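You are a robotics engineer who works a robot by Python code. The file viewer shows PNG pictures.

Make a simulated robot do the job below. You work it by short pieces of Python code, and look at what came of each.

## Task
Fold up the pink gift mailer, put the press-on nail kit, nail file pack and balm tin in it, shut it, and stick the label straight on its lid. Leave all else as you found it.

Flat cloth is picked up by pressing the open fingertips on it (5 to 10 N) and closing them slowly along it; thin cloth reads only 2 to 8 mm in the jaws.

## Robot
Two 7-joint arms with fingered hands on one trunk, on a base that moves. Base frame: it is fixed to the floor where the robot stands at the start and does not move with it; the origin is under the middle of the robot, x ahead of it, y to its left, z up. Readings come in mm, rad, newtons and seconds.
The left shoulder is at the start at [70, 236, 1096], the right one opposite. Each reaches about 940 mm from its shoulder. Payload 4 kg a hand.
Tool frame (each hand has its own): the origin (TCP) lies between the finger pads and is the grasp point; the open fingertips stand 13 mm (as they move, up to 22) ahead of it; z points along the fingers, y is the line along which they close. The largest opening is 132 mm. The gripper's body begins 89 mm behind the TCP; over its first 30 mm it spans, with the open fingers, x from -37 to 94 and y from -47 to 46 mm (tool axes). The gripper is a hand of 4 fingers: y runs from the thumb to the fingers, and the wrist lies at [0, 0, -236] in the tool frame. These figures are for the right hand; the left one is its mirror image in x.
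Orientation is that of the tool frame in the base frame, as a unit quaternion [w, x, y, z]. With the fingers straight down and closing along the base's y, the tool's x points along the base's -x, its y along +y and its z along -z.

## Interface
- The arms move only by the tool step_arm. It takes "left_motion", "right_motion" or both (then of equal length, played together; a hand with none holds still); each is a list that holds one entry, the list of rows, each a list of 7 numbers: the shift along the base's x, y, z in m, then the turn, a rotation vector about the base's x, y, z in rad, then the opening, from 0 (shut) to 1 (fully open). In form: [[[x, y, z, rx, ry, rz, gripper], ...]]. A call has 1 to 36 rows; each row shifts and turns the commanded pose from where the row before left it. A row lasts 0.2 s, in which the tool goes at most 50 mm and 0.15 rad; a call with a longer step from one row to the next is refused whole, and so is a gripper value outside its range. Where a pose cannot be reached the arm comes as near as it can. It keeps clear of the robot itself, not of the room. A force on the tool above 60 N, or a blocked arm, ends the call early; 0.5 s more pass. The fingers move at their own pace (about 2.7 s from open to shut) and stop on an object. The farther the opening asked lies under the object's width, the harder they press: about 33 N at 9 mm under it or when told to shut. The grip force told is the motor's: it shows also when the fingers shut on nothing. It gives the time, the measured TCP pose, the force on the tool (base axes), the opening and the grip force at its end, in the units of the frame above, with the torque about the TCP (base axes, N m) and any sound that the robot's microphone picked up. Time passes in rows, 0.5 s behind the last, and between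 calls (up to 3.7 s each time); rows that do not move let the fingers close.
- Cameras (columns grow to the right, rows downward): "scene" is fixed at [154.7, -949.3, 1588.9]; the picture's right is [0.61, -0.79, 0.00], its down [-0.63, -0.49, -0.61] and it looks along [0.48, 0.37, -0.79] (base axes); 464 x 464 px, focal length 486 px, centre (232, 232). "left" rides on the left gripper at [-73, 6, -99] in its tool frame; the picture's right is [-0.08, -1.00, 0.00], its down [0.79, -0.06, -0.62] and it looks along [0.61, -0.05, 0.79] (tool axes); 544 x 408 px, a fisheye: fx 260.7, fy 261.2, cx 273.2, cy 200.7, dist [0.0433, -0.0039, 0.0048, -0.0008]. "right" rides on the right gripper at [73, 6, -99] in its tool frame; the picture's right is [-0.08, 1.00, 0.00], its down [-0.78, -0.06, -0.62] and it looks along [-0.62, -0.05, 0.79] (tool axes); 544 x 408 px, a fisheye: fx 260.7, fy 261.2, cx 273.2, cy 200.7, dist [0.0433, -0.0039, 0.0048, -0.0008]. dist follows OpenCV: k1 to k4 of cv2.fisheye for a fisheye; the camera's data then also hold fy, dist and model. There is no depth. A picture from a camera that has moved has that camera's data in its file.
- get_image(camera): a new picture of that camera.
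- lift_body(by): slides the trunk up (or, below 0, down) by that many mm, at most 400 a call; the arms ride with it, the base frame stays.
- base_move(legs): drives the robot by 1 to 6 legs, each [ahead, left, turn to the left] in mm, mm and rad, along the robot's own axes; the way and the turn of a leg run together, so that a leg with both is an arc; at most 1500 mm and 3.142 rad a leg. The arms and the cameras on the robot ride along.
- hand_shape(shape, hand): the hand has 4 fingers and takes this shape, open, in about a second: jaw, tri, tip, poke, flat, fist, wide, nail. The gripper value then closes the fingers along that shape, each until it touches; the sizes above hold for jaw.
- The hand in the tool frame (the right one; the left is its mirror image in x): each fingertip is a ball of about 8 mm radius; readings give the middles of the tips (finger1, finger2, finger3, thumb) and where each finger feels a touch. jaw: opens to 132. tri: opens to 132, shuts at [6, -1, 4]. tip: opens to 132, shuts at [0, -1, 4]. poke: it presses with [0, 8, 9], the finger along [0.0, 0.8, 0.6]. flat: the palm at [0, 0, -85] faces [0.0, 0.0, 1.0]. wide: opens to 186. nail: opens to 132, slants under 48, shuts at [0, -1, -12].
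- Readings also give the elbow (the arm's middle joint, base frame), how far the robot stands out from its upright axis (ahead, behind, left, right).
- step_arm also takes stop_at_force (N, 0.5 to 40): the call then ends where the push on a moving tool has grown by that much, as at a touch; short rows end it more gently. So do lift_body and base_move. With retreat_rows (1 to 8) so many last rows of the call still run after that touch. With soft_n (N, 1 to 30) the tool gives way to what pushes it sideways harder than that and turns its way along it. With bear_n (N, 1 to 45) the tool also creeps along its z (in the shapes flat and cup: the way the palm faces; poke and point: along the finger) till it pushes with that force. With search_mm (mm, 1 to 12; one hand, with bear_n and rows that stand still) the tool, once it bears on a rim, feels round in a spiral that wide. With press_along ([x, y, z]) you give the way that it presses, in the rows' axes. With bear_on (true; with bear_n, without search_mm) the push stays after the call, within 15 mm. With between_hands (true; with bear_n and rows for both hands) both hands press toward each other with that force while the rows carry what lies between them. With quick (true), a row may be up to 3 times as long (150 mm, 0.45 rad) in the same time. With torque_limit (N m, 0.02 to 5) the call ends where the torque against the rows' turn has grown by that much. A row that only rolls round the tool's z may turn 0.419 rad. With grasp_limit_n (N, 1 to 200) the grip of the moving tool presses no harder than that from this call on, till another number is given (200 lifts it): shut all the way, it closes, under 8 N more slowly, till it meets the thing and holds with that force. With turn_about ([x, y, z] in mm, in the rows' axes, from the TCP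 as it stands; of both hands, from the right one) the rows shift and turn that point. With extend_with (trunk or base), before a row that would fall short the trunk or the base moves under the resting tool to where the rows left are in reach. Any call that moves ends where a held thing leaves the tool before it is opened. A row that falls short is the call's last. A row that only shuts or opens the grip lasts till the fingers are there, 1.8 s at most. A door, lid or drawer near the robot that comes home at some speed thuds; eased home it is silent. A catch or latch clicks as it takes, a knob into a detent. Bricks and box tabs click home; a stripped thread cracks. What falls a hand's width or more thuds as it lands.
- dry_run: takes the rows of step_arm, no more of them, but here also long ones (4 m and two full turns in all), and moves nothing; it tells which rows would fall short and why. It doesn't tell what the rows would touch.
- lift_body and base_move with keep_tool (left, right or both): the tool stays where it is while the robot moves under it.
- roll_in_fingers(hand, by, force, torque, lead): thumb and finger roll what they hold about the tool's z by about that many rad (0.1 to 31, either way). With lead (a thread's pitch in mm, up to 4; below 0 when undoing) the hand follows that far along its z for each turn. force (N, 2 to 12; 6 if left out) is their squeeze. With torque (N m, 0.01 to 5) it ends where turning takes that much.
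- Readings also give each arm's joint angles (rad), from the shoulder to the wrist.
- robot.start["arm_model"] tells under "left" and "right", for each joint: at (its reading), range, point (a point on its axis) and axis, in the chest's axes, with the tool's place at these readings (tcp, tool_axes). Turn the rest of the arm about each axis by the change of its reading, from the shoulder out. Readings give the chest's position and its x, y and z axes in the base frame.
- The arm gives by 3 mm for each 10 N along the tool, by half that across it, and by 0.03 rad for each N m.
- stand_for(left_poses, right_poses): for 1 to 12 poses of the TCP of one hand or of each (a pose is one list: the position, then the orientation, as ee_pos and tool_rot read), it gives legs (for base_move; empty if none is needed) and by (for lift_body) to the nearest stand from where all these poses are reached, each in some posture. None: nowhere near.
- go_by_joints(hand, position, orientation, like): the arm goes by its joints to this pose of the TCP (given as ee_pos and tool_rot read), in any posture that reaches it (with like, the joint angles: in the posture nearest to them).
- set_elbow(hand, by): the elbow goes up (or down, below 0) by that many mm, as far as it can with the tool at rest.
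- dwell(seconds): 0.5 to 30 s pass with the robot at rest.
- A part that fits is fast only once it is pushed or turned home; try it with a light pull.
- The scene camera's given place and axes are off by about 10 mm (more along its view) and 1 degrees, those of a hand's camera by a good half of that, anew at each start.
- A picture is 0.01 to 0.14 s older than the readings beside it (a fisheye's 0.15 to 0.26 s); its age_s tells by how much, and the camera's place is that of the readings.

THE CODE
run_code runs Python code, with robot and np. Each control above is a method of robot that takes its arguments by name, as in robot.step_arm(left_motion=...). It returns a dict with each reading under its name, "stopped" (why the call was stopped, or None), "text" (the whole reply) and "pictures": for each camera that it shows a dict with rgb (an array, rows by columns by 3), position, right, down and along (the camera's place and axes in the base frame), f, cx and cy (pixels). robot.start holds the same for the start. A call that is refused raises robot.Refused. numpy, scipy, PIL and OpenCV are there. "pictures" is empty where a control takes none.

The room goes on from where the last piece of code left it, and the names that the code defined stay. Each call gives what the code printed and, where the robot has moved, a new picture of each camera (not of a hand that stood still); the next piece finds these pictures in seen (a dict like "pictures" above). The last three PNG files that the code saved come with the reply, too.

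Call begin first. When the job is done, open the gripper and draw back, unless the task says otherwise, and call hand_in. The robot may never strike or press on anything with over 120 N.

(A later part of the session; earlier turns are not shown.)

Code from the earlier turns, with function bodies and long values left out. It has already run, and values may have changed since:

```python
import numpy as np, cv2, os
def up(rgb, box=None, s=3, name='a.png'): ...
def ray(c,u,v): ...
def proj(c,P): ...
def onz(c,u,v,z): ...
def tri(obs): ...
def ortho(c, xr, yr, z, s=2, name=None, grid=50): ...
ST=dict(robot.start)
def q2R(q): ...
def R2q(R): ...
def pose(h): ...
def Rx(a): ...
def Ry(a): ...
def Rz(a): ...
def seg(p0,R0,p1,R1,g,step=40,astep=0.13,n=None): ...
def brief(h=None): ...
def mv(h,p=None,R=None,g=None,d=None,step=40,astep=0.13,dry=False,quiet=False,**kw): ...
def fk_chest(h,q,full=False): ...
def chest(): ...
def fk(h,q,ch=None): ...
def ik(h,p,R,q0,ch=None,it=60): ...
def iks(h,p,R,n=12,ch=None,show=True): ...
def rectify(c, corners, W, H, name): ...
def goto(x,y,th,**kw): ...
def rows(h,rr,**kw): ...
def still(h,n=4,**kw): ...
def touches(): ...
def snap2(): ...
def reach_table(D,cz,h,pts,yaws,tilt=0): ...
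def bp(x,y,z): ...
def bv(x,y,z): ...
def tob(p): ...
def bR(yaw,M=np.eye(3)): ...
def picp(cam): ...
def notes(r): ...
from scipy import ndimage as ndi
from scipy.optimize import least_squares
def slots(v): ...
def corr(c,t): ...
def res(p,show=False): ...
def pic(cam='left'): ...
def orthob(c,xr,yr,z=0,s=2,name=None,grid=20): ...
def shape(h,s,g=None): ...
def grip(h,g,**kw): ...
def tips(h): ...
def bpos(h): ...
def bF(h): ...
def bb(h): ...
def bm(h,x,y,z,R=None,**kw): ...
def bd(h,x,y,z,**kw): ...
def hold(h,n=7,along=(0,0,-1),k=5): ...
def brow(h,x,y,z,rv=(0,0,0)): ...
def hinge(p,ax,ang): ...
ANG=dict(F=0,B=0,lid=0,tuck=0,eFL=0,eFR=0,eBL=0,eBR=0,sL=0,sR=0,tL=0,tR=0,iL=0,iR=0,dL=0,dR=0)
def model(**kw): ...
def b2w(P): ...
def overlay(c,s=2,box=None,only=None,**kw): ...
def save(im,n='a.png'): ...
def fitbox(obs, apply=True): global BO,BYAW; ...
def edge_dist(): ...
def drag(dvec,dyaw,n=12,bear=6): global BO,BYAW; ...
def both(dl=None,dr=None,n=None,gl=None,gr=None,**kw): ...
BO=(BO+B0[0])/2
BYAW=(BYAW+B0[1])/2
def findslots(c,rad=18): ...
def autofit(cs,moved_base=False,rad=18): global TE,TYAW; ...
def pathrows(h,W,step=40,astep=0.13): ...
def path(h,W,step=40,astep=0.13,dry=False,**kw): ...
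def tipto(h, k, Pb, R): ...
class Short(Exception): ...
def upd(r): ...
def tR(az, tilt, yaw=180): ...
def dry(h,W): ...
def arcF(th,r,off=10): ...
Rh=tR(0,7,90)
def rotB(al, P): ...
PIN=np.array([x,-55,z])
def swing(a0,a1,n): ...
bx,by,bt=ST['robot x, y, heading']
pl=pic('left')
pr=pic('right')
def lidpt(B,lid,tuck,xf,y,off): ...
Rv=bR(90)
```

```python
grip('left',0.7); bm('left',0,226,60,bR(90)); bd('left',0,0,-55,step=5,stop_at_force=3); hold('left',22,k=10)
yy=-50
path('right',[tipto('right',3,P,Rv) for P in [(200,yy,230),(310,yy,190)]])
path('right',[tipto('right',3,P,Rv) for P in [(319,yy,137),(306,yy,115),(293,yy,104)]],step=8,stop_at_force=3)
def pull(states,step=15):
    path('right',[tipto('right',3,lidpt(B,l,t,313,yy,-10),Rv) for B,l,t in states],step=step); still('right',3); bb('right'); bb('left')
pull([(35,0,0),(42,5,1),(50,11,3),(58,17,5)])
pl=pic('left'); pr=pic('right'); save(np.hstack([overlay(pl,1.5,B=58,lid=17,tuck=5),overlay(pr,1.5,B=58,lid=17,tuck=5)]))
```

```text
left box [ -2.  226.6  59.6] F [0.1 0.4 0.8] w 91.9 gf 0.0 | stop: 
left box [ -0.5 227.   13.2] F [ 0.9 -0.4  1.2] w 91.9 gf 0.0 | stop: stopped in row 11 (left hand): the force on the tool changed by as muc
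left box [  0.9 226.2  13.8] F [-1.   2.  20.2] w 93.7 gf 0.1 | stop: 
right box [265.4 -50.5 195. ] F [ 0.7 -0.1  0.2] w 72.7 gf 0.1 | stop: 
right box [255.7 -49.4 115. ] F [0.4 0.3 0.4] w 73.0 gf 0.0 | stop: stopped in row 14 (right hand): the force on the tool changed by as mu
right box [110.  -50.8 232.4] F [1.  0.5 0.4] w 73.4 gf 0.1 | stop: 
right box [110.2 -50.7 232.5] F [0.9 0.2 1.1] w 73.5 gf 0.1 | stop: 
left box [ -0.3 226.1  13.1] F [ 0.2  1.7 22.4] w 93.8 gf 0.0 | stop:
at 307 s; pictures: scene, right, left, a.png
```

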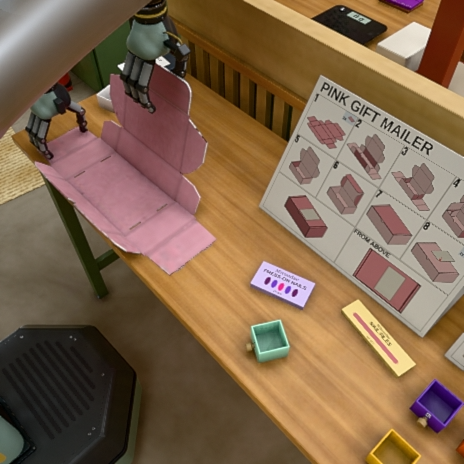

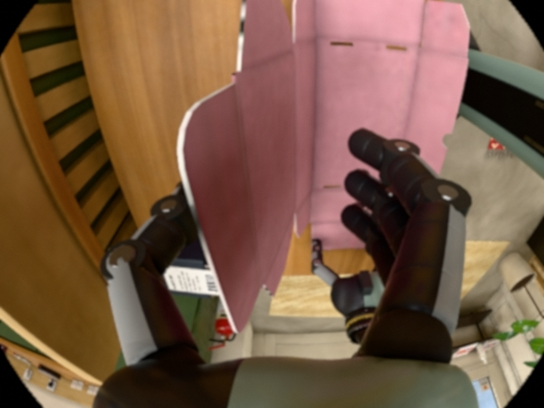

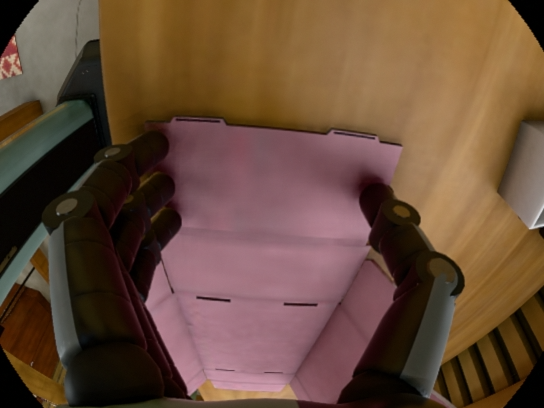

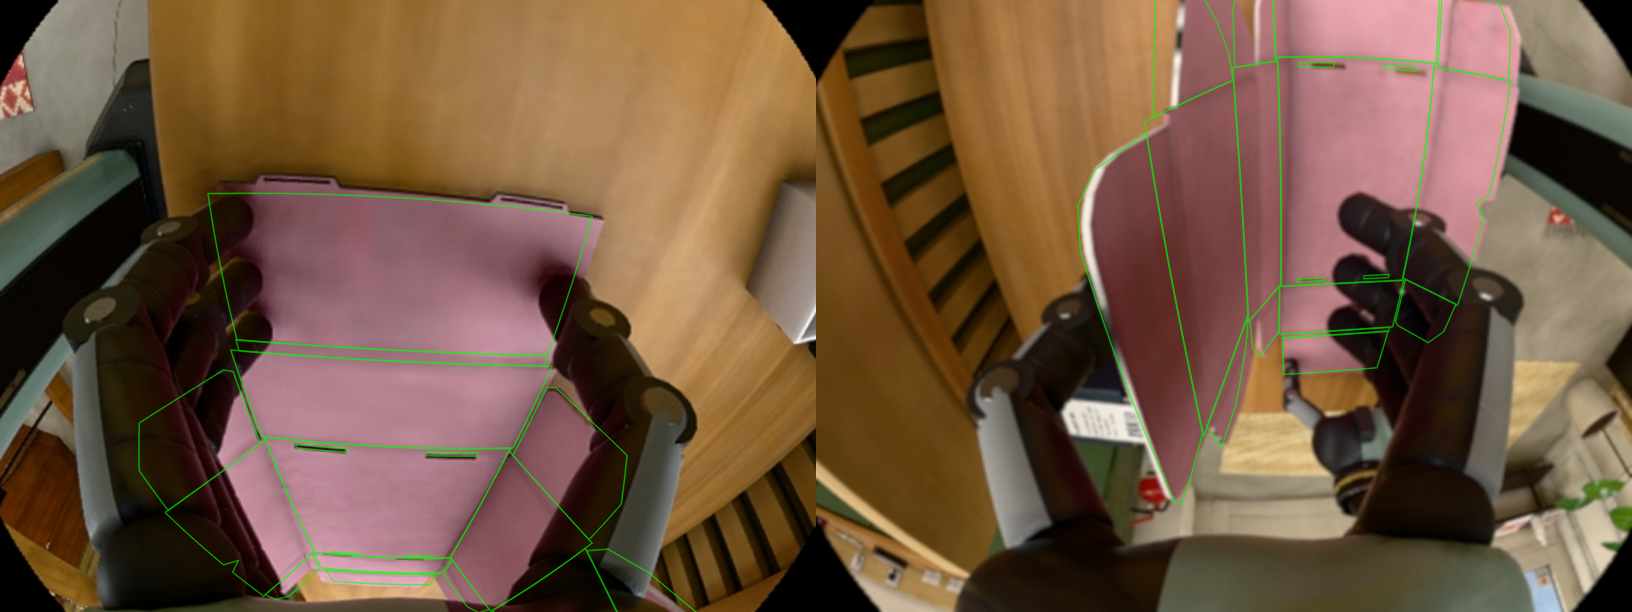

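```python
def frames(**kw):
    A=dict(ANG); A.update(kw); T={'base':np.eye(4)}
    T['F']=hinge([-68.5,0,0],[0,1,0],A['F']); T['B']=hinge([68.5,0,0],[0,-1,0],A['B'])
    T['lid']=T['B']@hinge([137.5,0,0],[0,-1,0],A['lid']); T['tuck']=T['lid']@hinge([272,0,0],[0,-1,0],A['tuck'])
    for s,n in ((1,'L'),(-1,'R')):
        T['eF'+n]=T['F']@hinge([0,s*110.5,0],[s,0,0],A['eF'+n]); T['eB'+n]=T['B']@hinge([0,s*110.5,0],[s,0,0],A['eB'+n])
        T['d'+n]=T['lid']@hinge([0,s*102,0],[s,0,0],A['d'+n])
        T['s'+n]=hinge([0,s*113.5,0],[s,0,0],A['s'+n]); T['t'+n]=T['s'+n]@hinge([0,s*182,0],[s,0,0],A['t'+n]); T['i'+n]=T['t'+n]@hinge([0,s*188.5,0],[s,0,0],A['i'+n])
    return T
def mp(n,x,y,off=0,**kw): return (frames(**kw)[n]@np.array([x,y,off,1.]))[:3]
def fitang(obs,free,posefree=False,apply=True):
    global BO,BYAW
    def f(p):
        T=frames(**dict(zip(free,p))); o,yw=(np.array([p[-3],p[-2],783.]),p[-1]) if posefree else (BO,BYAW)
        return np.concatenate([proj(c,o+Rz(yw)@(T[n]@np.array([x,y,-0.9,1.]))[:3])-[u,v] for c,u,v,n,x,y in obs])
    s=least_squares(f,[ANG[k] for k in free]+([BO[0],BO[1],BYAW] if posefree else []))
    print(dict(zip(free,s.x.round(1))),s.x[-3:].round(1) if posefree else '','res',f(s.x).round(1))
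    if apply:
        ANG.update(zip(free,map(float,s.x)))
        if posefree: BO=np.array([s.x[-3],s.x[-2],783.]); BYAW=s.x[-1]
def look(s=1.5,name='a.png',**kw):
    global pl,pr
    pl=pic('left'); pr=pic('right'); save(np.hstack([overlay(pl,s,**kw),overlay(pr,s,**kw)]),name)
pull([(B,8,3) for B in (72,80,88,96,105)])
look(B=105,lid=8,tuck=3,name='a.png')
pull([(B,2,1) for B in (100,90,80,70)])
look(B=77,lid=0,name='b.png')
```

```text
right box [-56.8 -51.  235.8] F [ 1.2 -0.8  0.3] w 73.2 gf 0.1 | stop: 
right box [-56.6 -51.  235.8] F [ 0.9 -0.2 -0.1] w 72.4 gf 0.1 | stop: 
left box [  0.7 228.1  13.3] F [ 0.8  2.  21.5] w 91.1 gf 0.0 | stop: 
right box [108.4 -48.2 230.1] F [-0.5 -0.1  0.1] w 72.9 gf 0.1 | stop: 
right box [109.4 -50.  231.6] F [ 0.2  0.3 -0.4] w 72.9 gf 0.0 | stop: 
left box [  1.  228.1  13.1] F [ 1.7  1.6 21. ] w 91.2 gf 0.1 | stop:
at 315 s; pictures: scene, a.png, b.png
```

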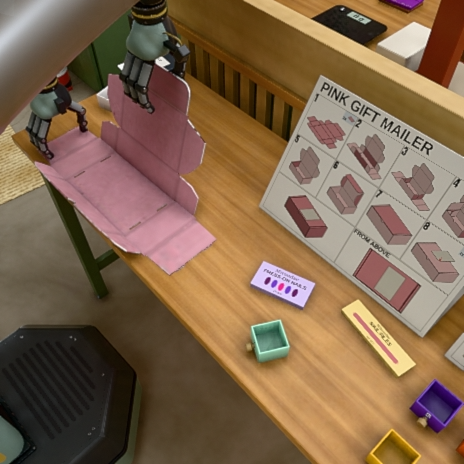

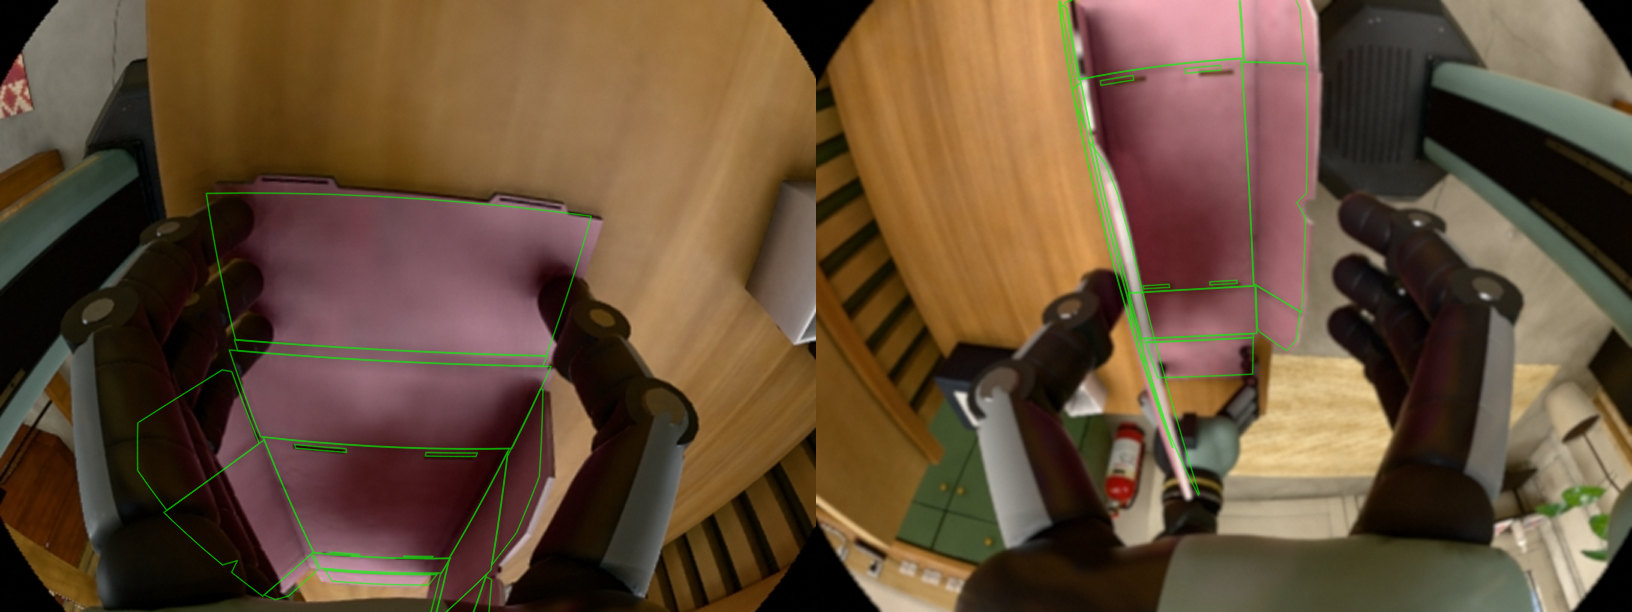

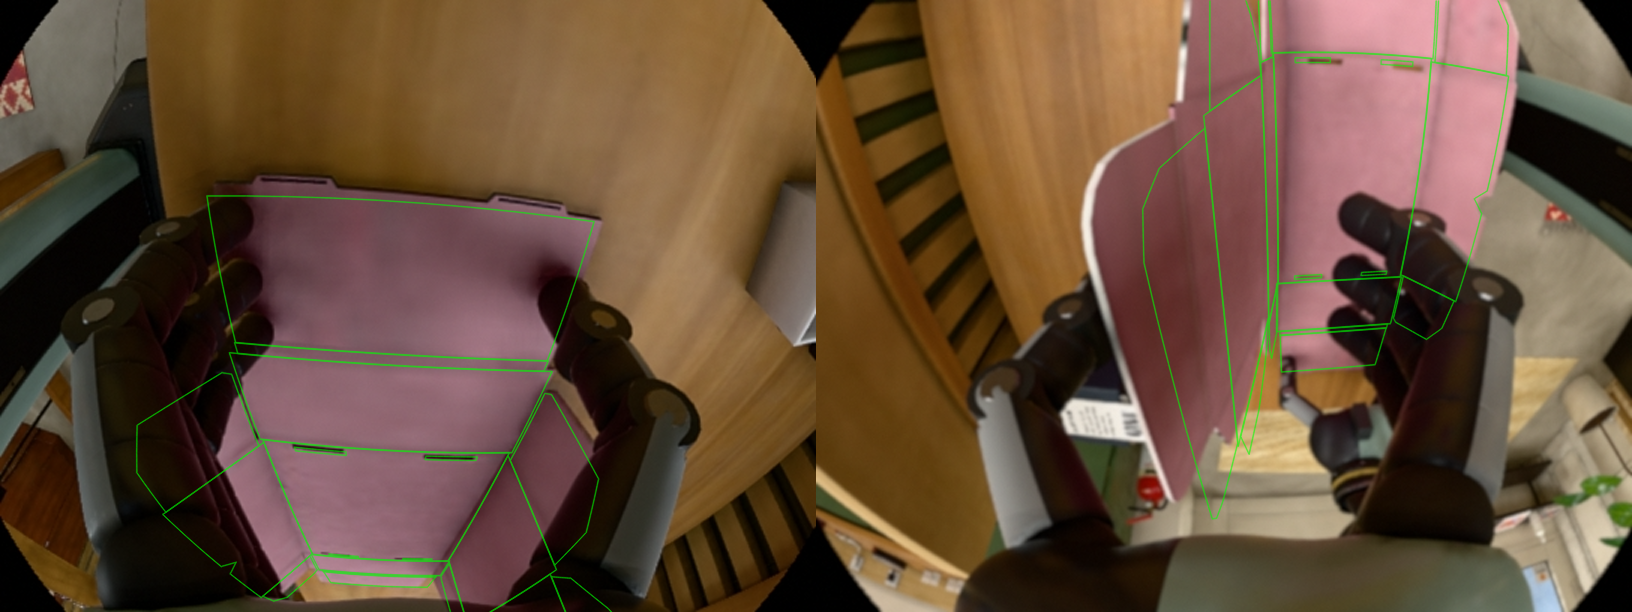

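```python
pull([(B,0,0) for B in (66,60,55)])
pl=pic('left'); pr=pic('right'); autofit([pl,pr]); look(B=66,lid=0)
```

```text
right box [172.  -49.  198.9] F [0.8 0.3 0.8] w 72.8 gf 0.1 | stop: 
right box [170.7 -48.6 199.5] F [ 0.2 -0.   0.2] w 72.8 gf 0.2 | stop: 
left box [  0.9 228.1  13.5] F [ 1.4  1.3 21.9] w 92.4 gf 0.1 | stop: 
slots [(36.4, 106.8), (-36.4, 106.8), (36.4, -106.8), (-36.4, -106.8)]
box [ 584.14 -280.09   -8.78] res [-0.6  0.5  0.4  0.2  0.1 -0.  -0.5  0.7]
edge dist 95.2
at 318 s; pictures: scene, right, a.png
```

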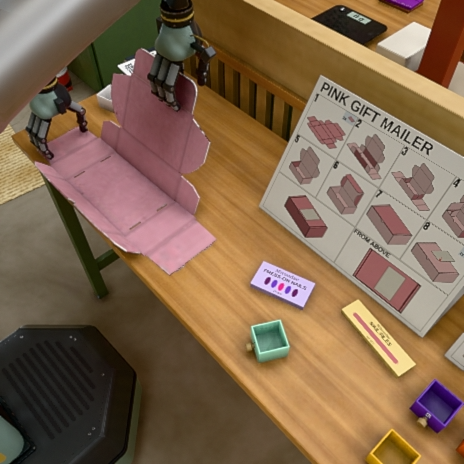

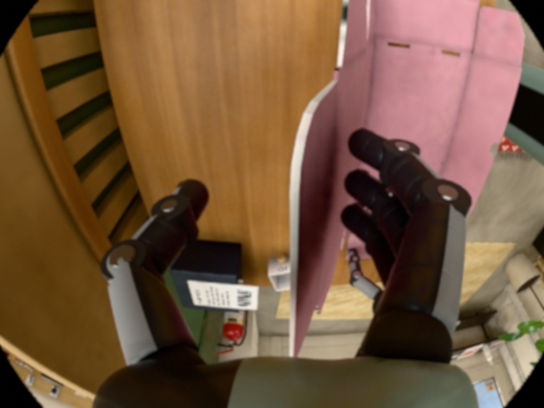

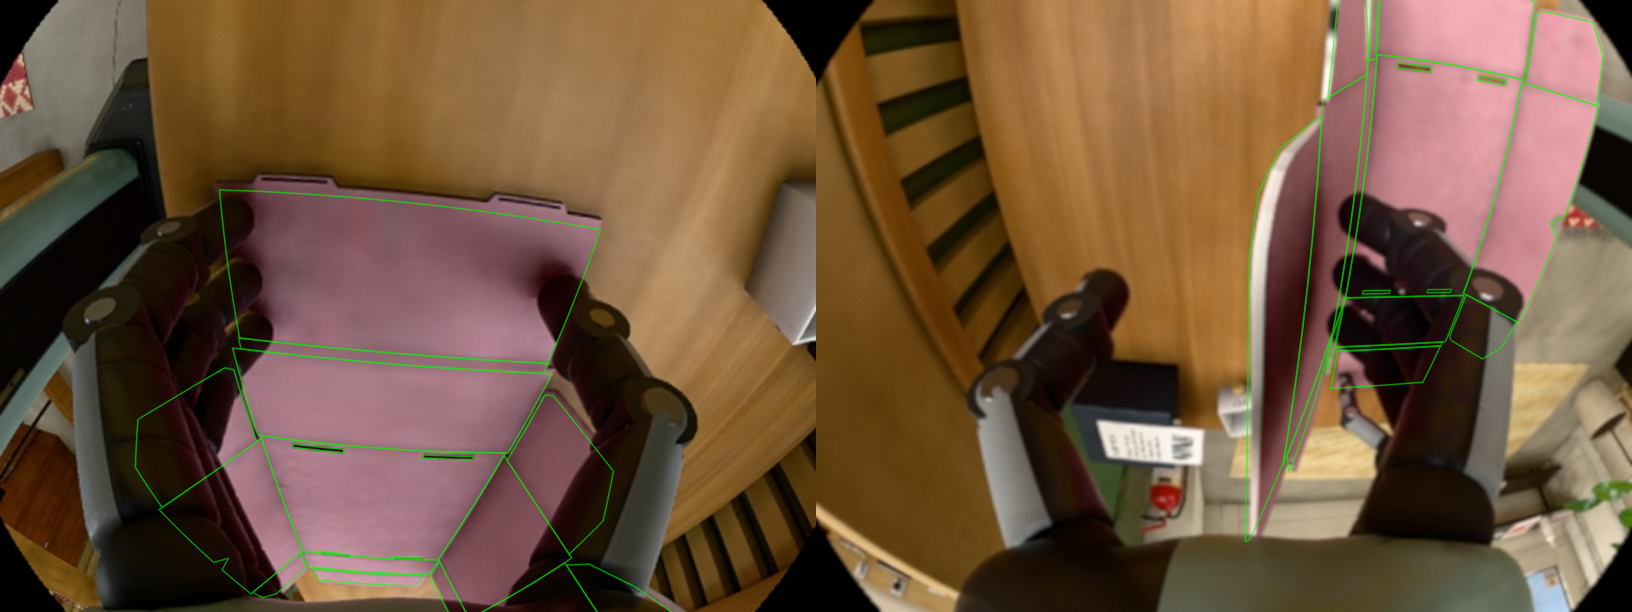

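```python
pull([(B,0,0) for B in (62,68)]+[(B,10,3) for B in (75,85,95,105,113,119)])
look(B=119,lid=10,tuck=3,name='a.png')
pull([(B,2,1) for B in (115,105,95,85,75,70)])
look(B=83,lid=0,name='b.png')
```

```text
right box [-116.4  -52.6  206.5] F [2.2 0.2 0.5] w 73.6 gf 0.1 | stop: 
right box [-115.9  -52.8  206.5] F [0.5 0.1 0.3] w 71.7 gf 0.0 | stop: 
left box [ -1.9 227.6  13.2] F [ 1.5  1.7 21.6] w 93.2 gf 0.0 | stop: 
right box [111.5 -49.1 232.4] F [0.8 0.6 1.1] w 73.2 gf 0.2 | stop: 
right box [111.6 -48.9 232.4] F [0. 0. 0.] w 73.2 gf 0.1 | stop: 
left box [ -1.6 227.6  13.5] F [ 1.7  2.2 22.2] w 93.2 gf 0.1 | stop:
at 330 s; pictures: scene, right, a.png, b.png
```

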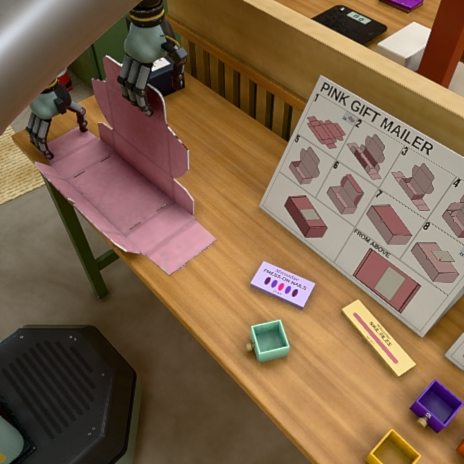

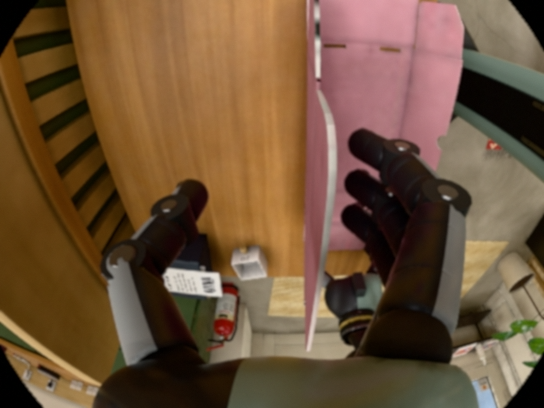

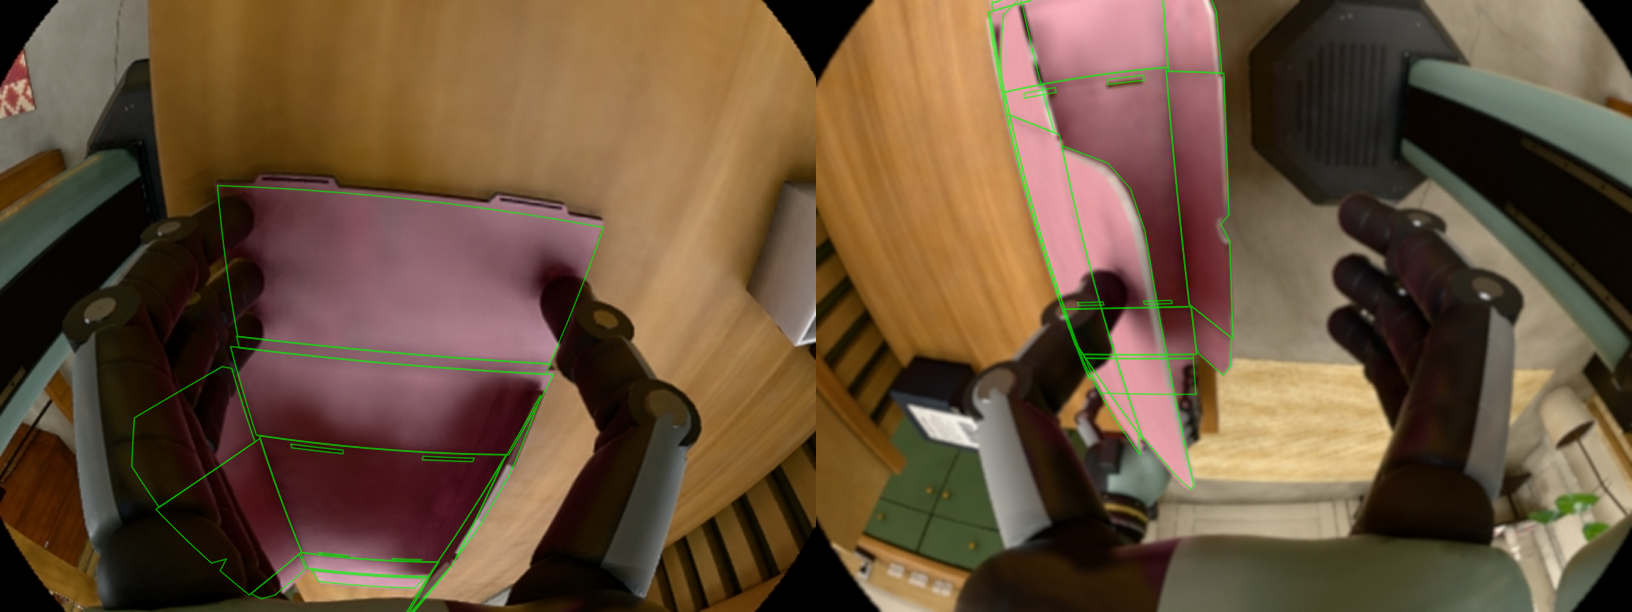

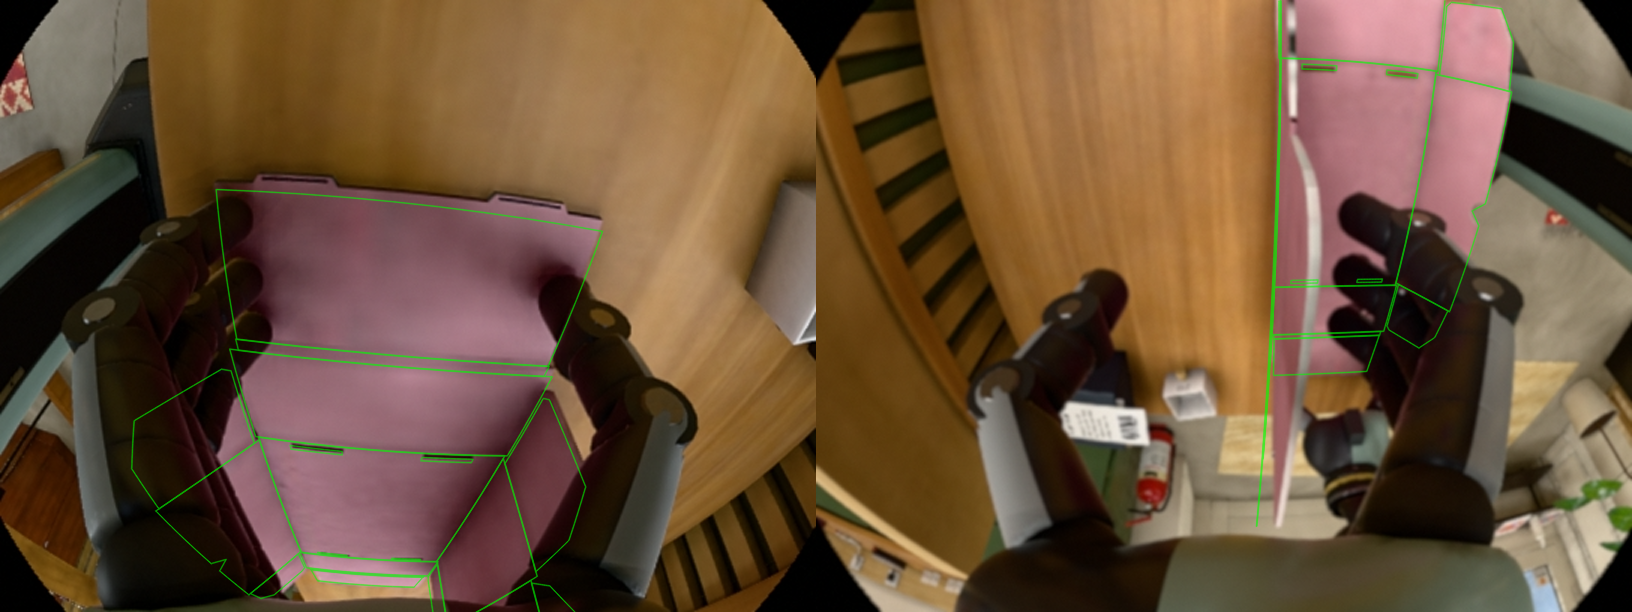

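```python
ANG.update(B=85,lid=1,tuck=0)
bd('left',0,0,30); grip('left',1.0); bm('left',30,250,130,bR(90))
pl=pic('left'); pr=pic('right'); autofit([pl,pr])
save(overlay(pl,4,(130,110,430,370)))
```

```text
left box [ -4.5 229.1  35.8] F [ 0.1  0.2 -0.1] w 93.7 gf 0.1 | stop: 
left box [ 28.  249.1 129.7] F [-0.1  0.3 -0.3] w 132.4 gf 0.0 | stop: 
slots [(-36.4, 106.8), (36.4, -106.8), (-36.4, -106.8)]
box [ 585.33 -279.08   -8.04] res [ 0.   0.1  0.1  0.1 -0.1  0. ]
edge dist 96.2
at 333 s; pictures: scene, left, a.png
```

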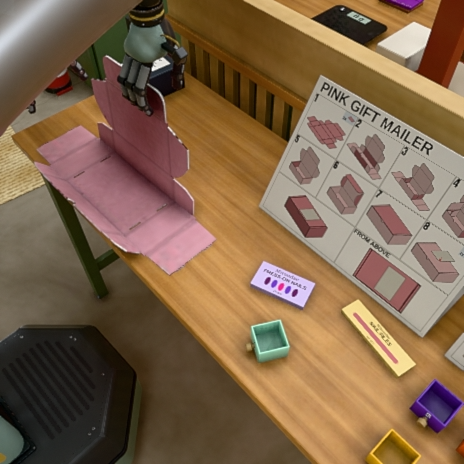

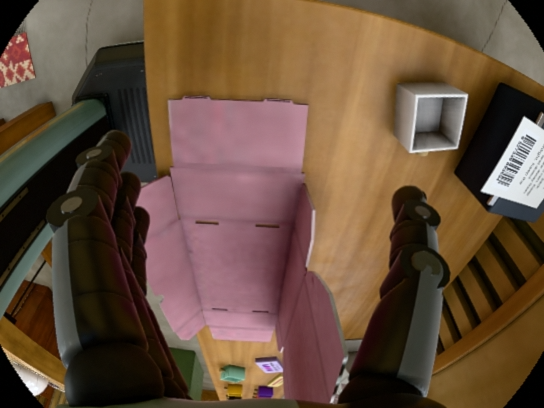

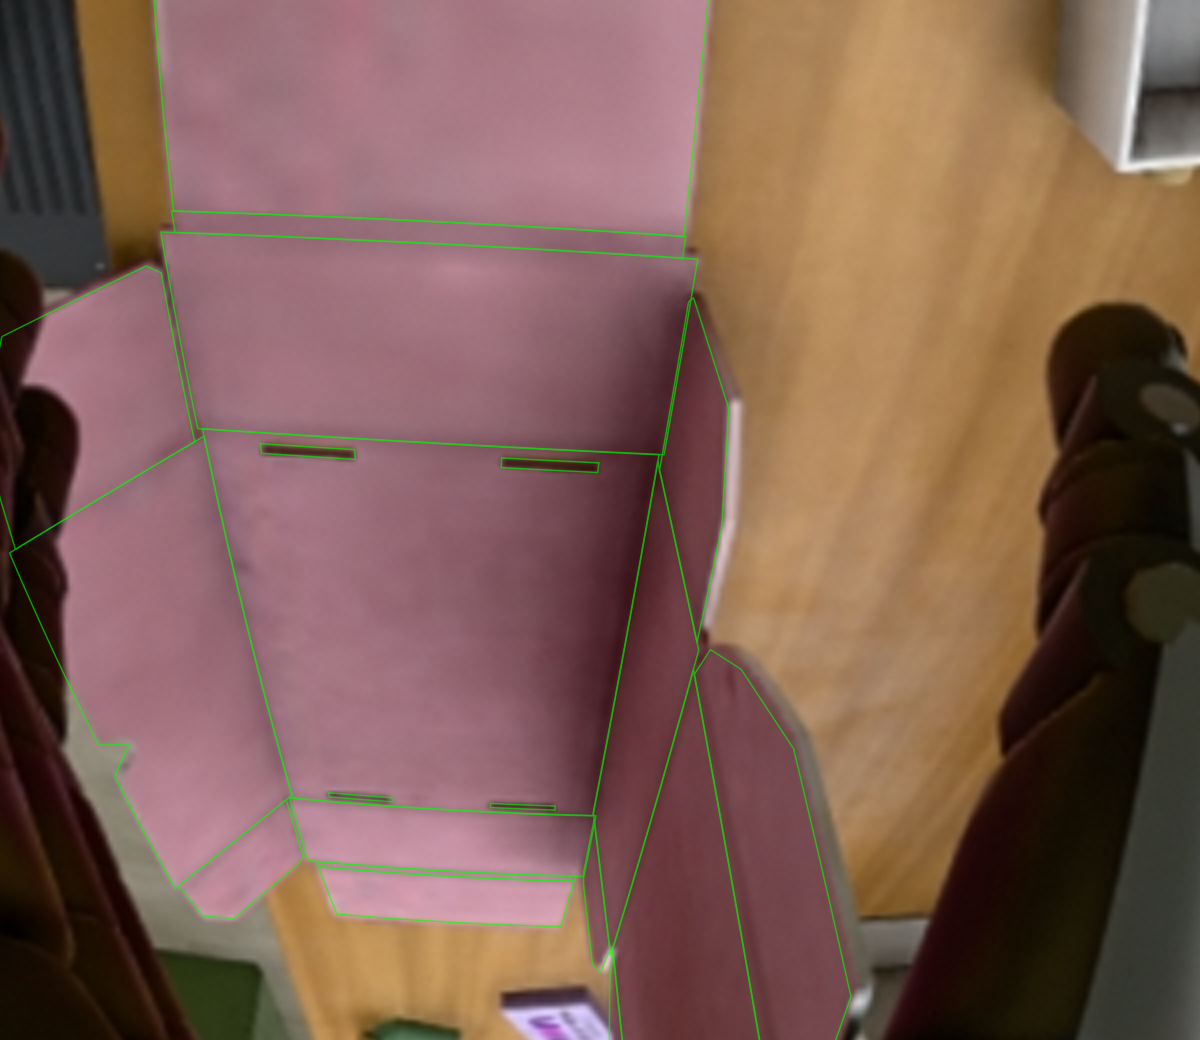

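```python
p0=pic('left'); q0=pic('right'); upd(robot.dwell(seconds=25)); p1=pic('left'); q1=pic('right')
def diffim(a,b):
    A=cv2.cvtColor(a['rgb'],cv2.COLOR_RGB2GRAY); B=cv2.cvtColor(b['rgb'],cv2.COLOR_RGB2GRAY); return np.dstack([A,B,B])
save(cv2.resize(np.hstack([diffim(p0,p1)[100:400,120:420],diffim(q0,q1)[0:300,200:500]]),None,fx=2,fy=2))
```

```text
at 358 s; pictures: scene, a.png
```

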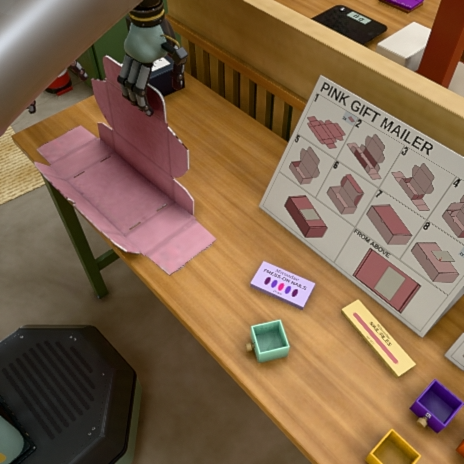

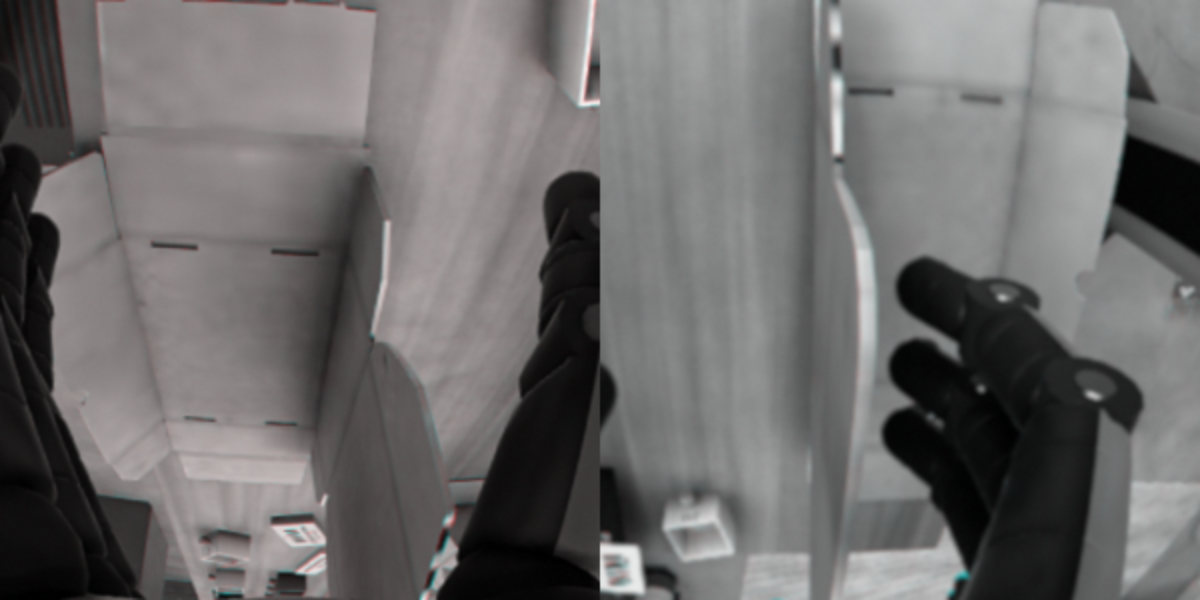

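```python
grip('left',0.7); bm('left',0,226,60,bR(90)); bd('left',0,0,-55,step=5,stop_at_force=3); hold('left',22,k=10)
pull([(B,0,0) for B in (76,84)]+[(B,10,3) for B in (90,100,110,117,122.5)])
pull([(B,2,1) for B in (118,108,98,88,79)])
pl=pic('left'); pr=pic('right'); autofit([pr,pl]); ANG.update(B=87.5); save(overlay(pr,2))
```

```text
left box [-1.000e-01  2.277e+02  5.880e+01] F [ 0.4  0.2 -0.1] w 91.9 gf 0.0 | stop: 
left box [  3.2 227.7  14.2] F [-0.2  0.2  1.3] w 91.8 gf 0.0 | stop: stopped in row 11 (left hand): the force on the tool changed by as muc
left box [  3.5 226.6  12.1] F [ 0.6  2.6 19.6] w 92.8 gf 0.2 | stop: 
right box [-129.1  -50.8  198.7] F [ 0.9 -0.8 -0.3] w 72.5 gf 0.1 | stop: 
right box [-128.8  -50.8  198.9] F [ 0.6 -0.1  0.4] w 72.8 gf 0.0 | stop: 
left box [  3.6 226.3  12.4] F [ 1.9  2.9 22.4] w 92.4 gf 0.0 | stop: 
right box [ 75.2 -52.2 243.2] F [ 1.1  1.3 -0.2] w 72.5 gf 0.1 | stop: 
right box [ 75.1 -52.2 243.3] F [-0.   0.1  0. ] w 72.5 gf 0.0 | stop: 
left box [  3.8 226.6  13.3] F [ 3.7  2.7 22.1] w 91.6 gf 0.0 | stop: 
slots [(-36.4, -106.8), (-36.4, 106.8)]
box [ 584.77 -279.97   -8.35] res [-0.   0.6 -0.1  0.8]
edge dist 95.8
at 375 s; pictures: scene, right, left, a.png
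```

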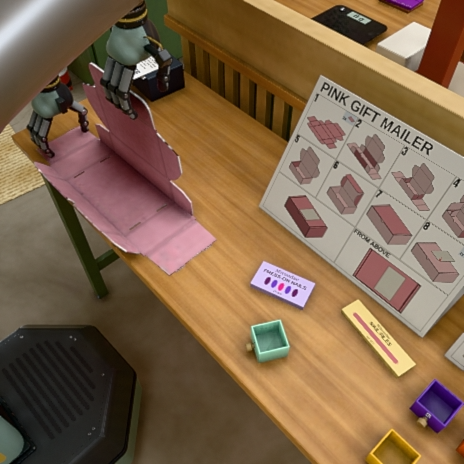

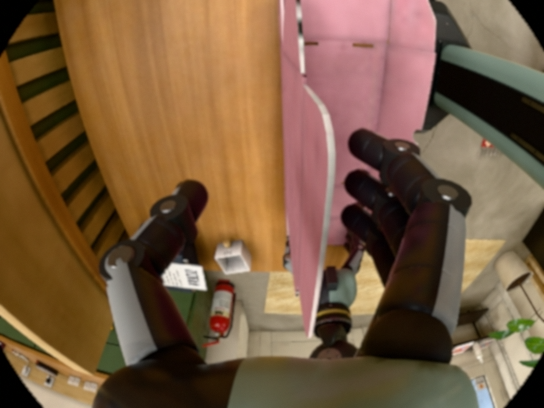

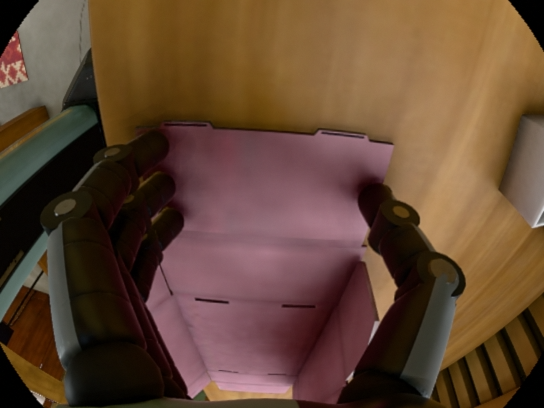

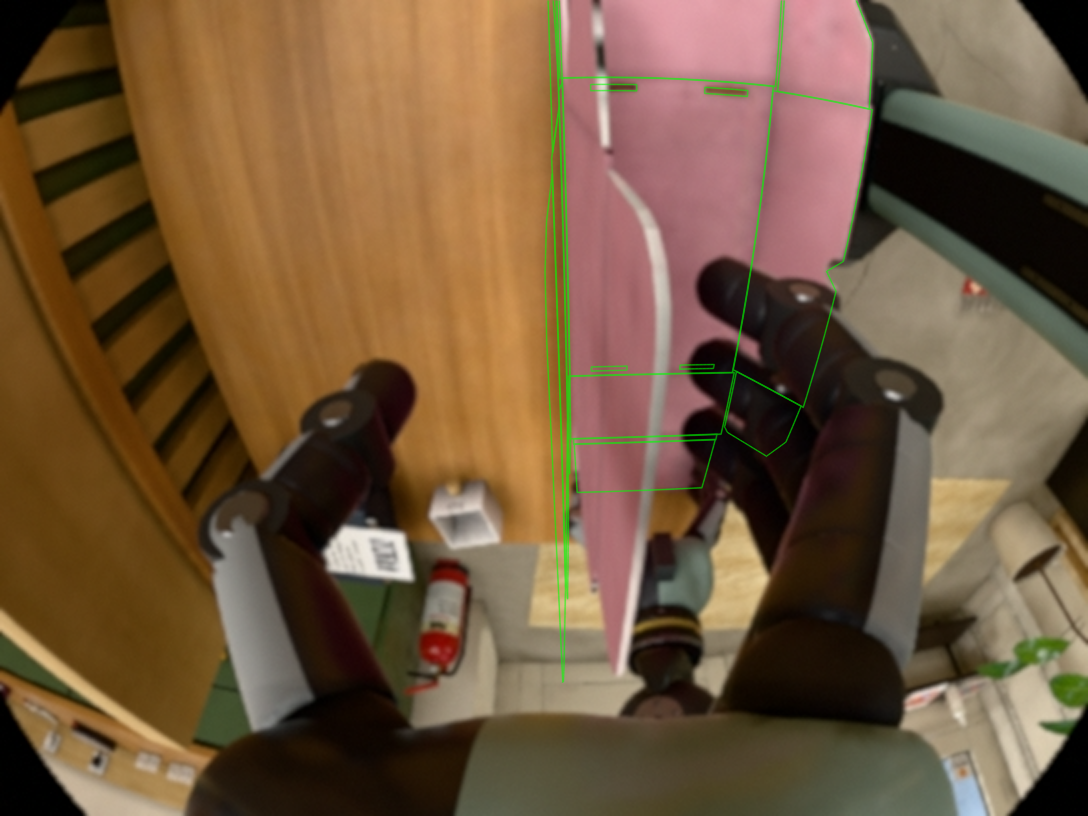

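```python
bd('right',-15,0,0); bd('right',0,0,45); bm('right',20,-230,200,bR(90)) if False else None
bd('left',0,0,30); grip('left',1.0); bm('left',45,270,150,bR(90))
pl=pic('left'); pr=pic('right'); autofit([pl,pr])
save(overlay(pl,3.5,(130,110,430,408),B=90,lid=6))
```

```text
right box [ 61.3 -51.4 243.8] F [0.1 0.3 0.5] w 72.5 gf 0.0 | stop: 
right box [ 61.4 -51.1 288.2] F [-0.2 -0.2 -0.5] w 72.5 gf 0.0 | stop: 
left box [  1.2 228.2  34.4] F [-0.4  0.   0. ] w 92.8 gf 0.1 | stop: 
left box [ 45.5 269.2 148.9] F [ 0.4 -0.2  0.5] w 132.1 gf 0.0 | stop: 
slots [(-36.4, -106.8), (-36.4, 106.8), (36.4, -106.8), (-36.4, -106.8)]
box [ 584.62 -278.57   -8.16] res [-1.  -0.5 -0.1 -0.3 -0.5 -0.4 -0.5 -0.1]
edge dist 95.4
at 381 s; pictures: scene, right, left, a.png
```

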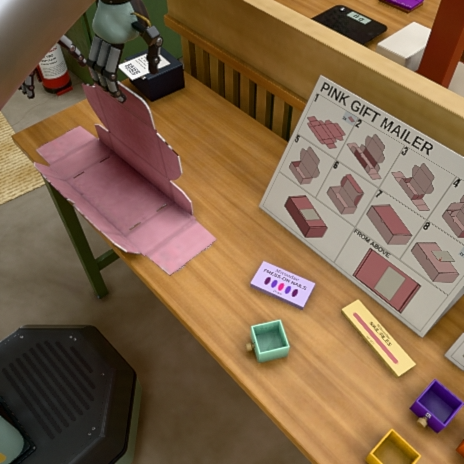

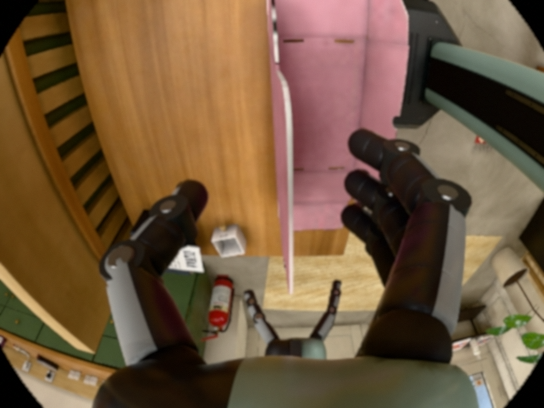

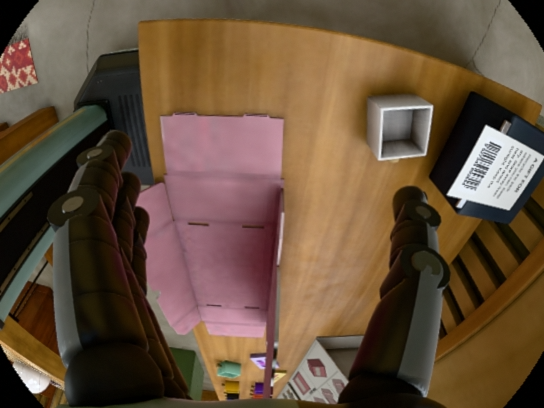

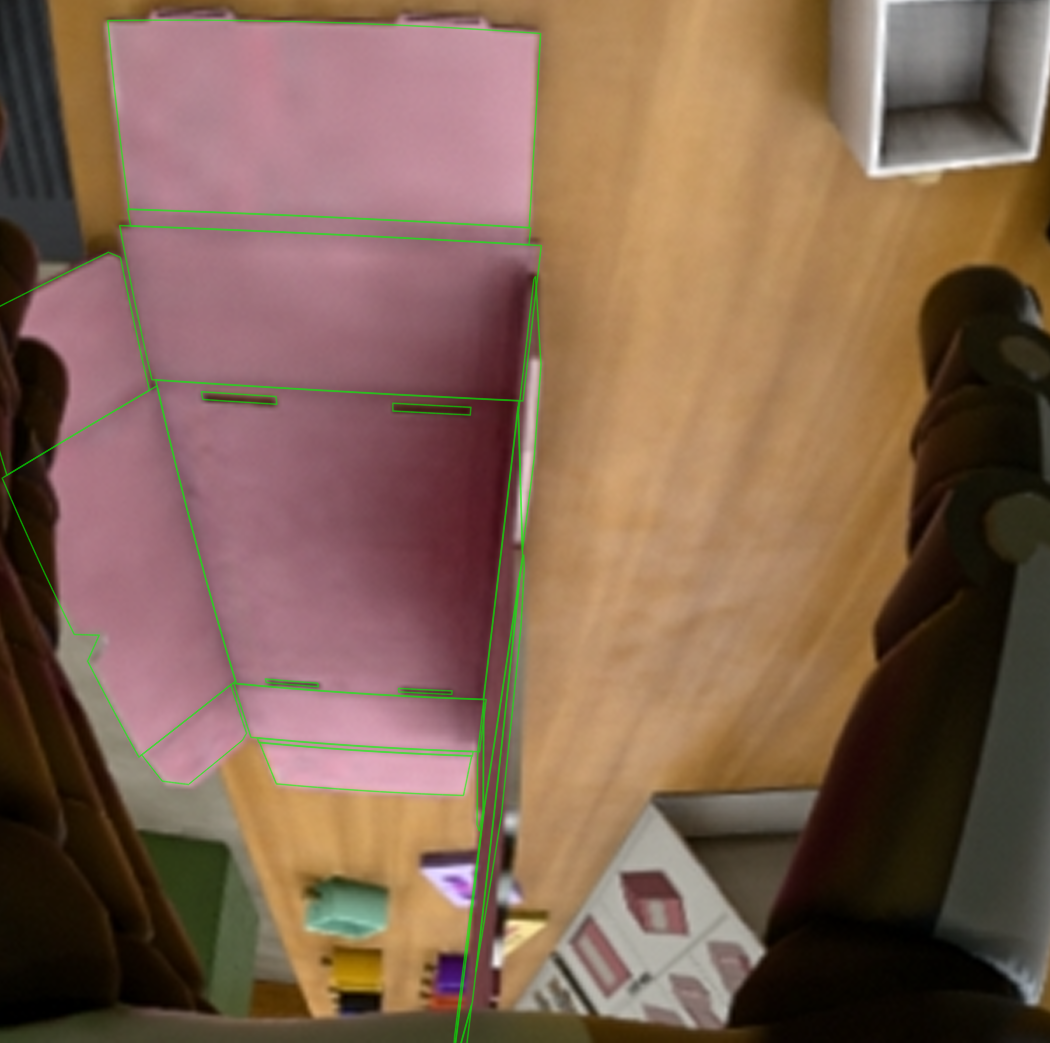

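```python
def scan(c,edges,key,lo,hi,stp=0.5,show=True):
    W=c['rgb'].astype(np.float32); W=np.minimum(W[...,1],W[...,2]); W=cv2.GaussianBlur(W,(0,0),0.7)-cv2.GaussianBlur(W,(0,0),4)
    vals=np.arange(lo,hi,stp); sc=[]
    for a in vals:
        T=frames(**{key:a}); P=np.vstack([(np.c_[np.linspace(p0,p1,25),np.full(25,-0.9),np.ones(25)]@T[n].T)[:,:3] for n,p0,p1 in edges])
        uv=proj(c,b2w(P)); sc.append(np.median(ndi.map_coordinates(W,[uv[:,1],uv[:,0]],order=1)))
    sc=np.array(sc); i=sc.argmax()
    if show: print(key,'=',vals[i],'score',sc[i].round(1))
    return float(vals[i])
ANG.update(B=93.5,lid=0.5)
TOP=[('tuck',(333,-70),(333,70))]
scan(pr,TOP,'B',70,110); scan(pl,[('eBL',(119,175),(132,150)),('eBL',(132,150),(135,112))],'B',70,110)
grip('left',0.7); bm('left',-2,226,60,bR(90)); bd('left',0,0,-55,step=5,stop_at_force=3); hold('left',22,k=10)
def pushback(a):
    W=[tipto('right',1,lidpt(b,0,0,313,yy,10),Rv) for b in np.linspace(100,a,5)]
    path('right',W,step=15); path('right',[tipto('right',1,lidpt(b,0,0,313,yy,10),Rv) for b in np.linspace(a,100,4)[1:]],step=15)
    return scan(pic('right'),TOP,'B',75,105)
path('right',[tipto('right',1,lidpt(100,0,0,360,yy,10),Rv),tipto('right',1,lidpt(100,0,0,313,yy,10),Rv)],step=20)
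for a in (80,70,63):
    b=pushback(a)
    if b<90: break
```

```text
B = 93.0 score 39.8
B = 92.5 score 70.6
left box [ -2.7 225.5  59.3] F [ 0.2  0.  -1.1] w 92.7 gf 0.2 | stop: 
left box [ -3.4 225.   14.1] F [-0.   0.1  1.1] w 92.7 gf 0.2 | stop: stopped in row 11 (left hand): the force on the tool changed by as muc
left box [ -2.4 226.3  13.1] F [-2.1  2.1 20.1] w 93.8 gf 0.1 | stop: 
right box [ 59.4 -47.7 245.4] F [0.4 0.2 0.5] w 72.5 gf 0.0 | stop: 
right box [145.5 -47.1 247.2] F [-0.7  0.3 -0.1] w 72.5 gf 0.1 | stop: 
right box [ 59.1 -47.9 245.4] F [ 0.6 -0.5 -0.5] w 72.5 gf 0.0 | stop: 
B = 84.5 score 48.0
at 395 s; pictures: scene, right, left
```

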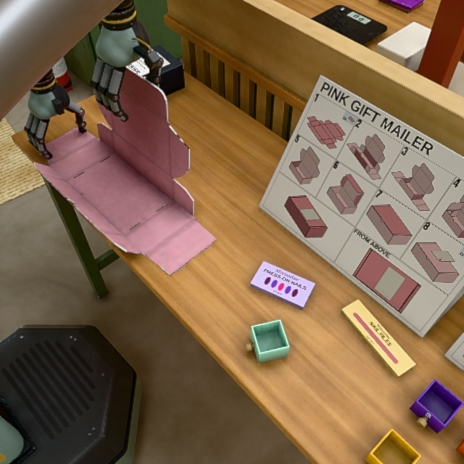

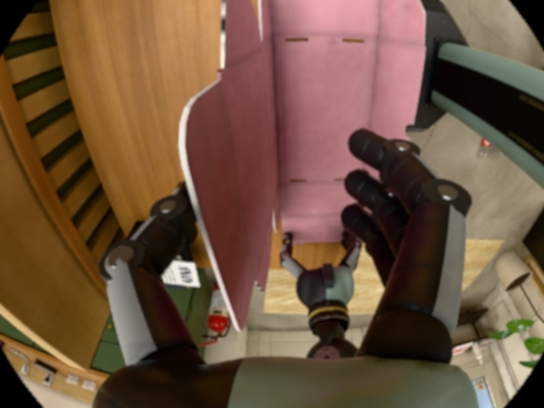

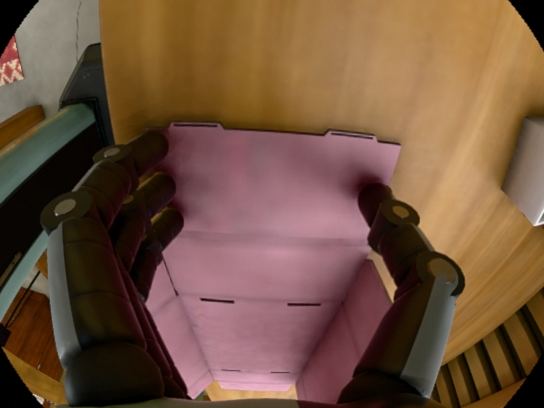

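```python
def centre(b): path('right',[(bp(*lidpt(b,0,0,318,yy,0)),Rv)],step=15)
centre(84); scan(pic('right'),TOP,'B',70,105)
def nudge(a,back):
    path('right',[tipto('right',3,lidpt(b,0,0,313,yy,-10),Rv) for b in np.linspace(82,a,4)],step=12)
    centre(back); return scan(pic('right'),TOP,'B',75,105)
for a in (90,94,98,102):
    b=nudge(a,88)
    if b>=87: break
```

```text
right box [ 94.4 -49.9 249. ] F [ 1.1  0.3 -0.4] w 72.5 gf 0.0 | stop: 
B = 83.0 score 52.9
right box [ 33.1 -51.5 249.6] F [ 0.2 -0.3  0.2] w 72.6 gf 0.2 | stop: 
right box [ 77.5 -47.6 247.3] F [-0.3  0.8  0.2] w 72.5 gf 0.1 | stop: 
B = 89.5 score 32.4
at 398 s; pictures: scene, right
```

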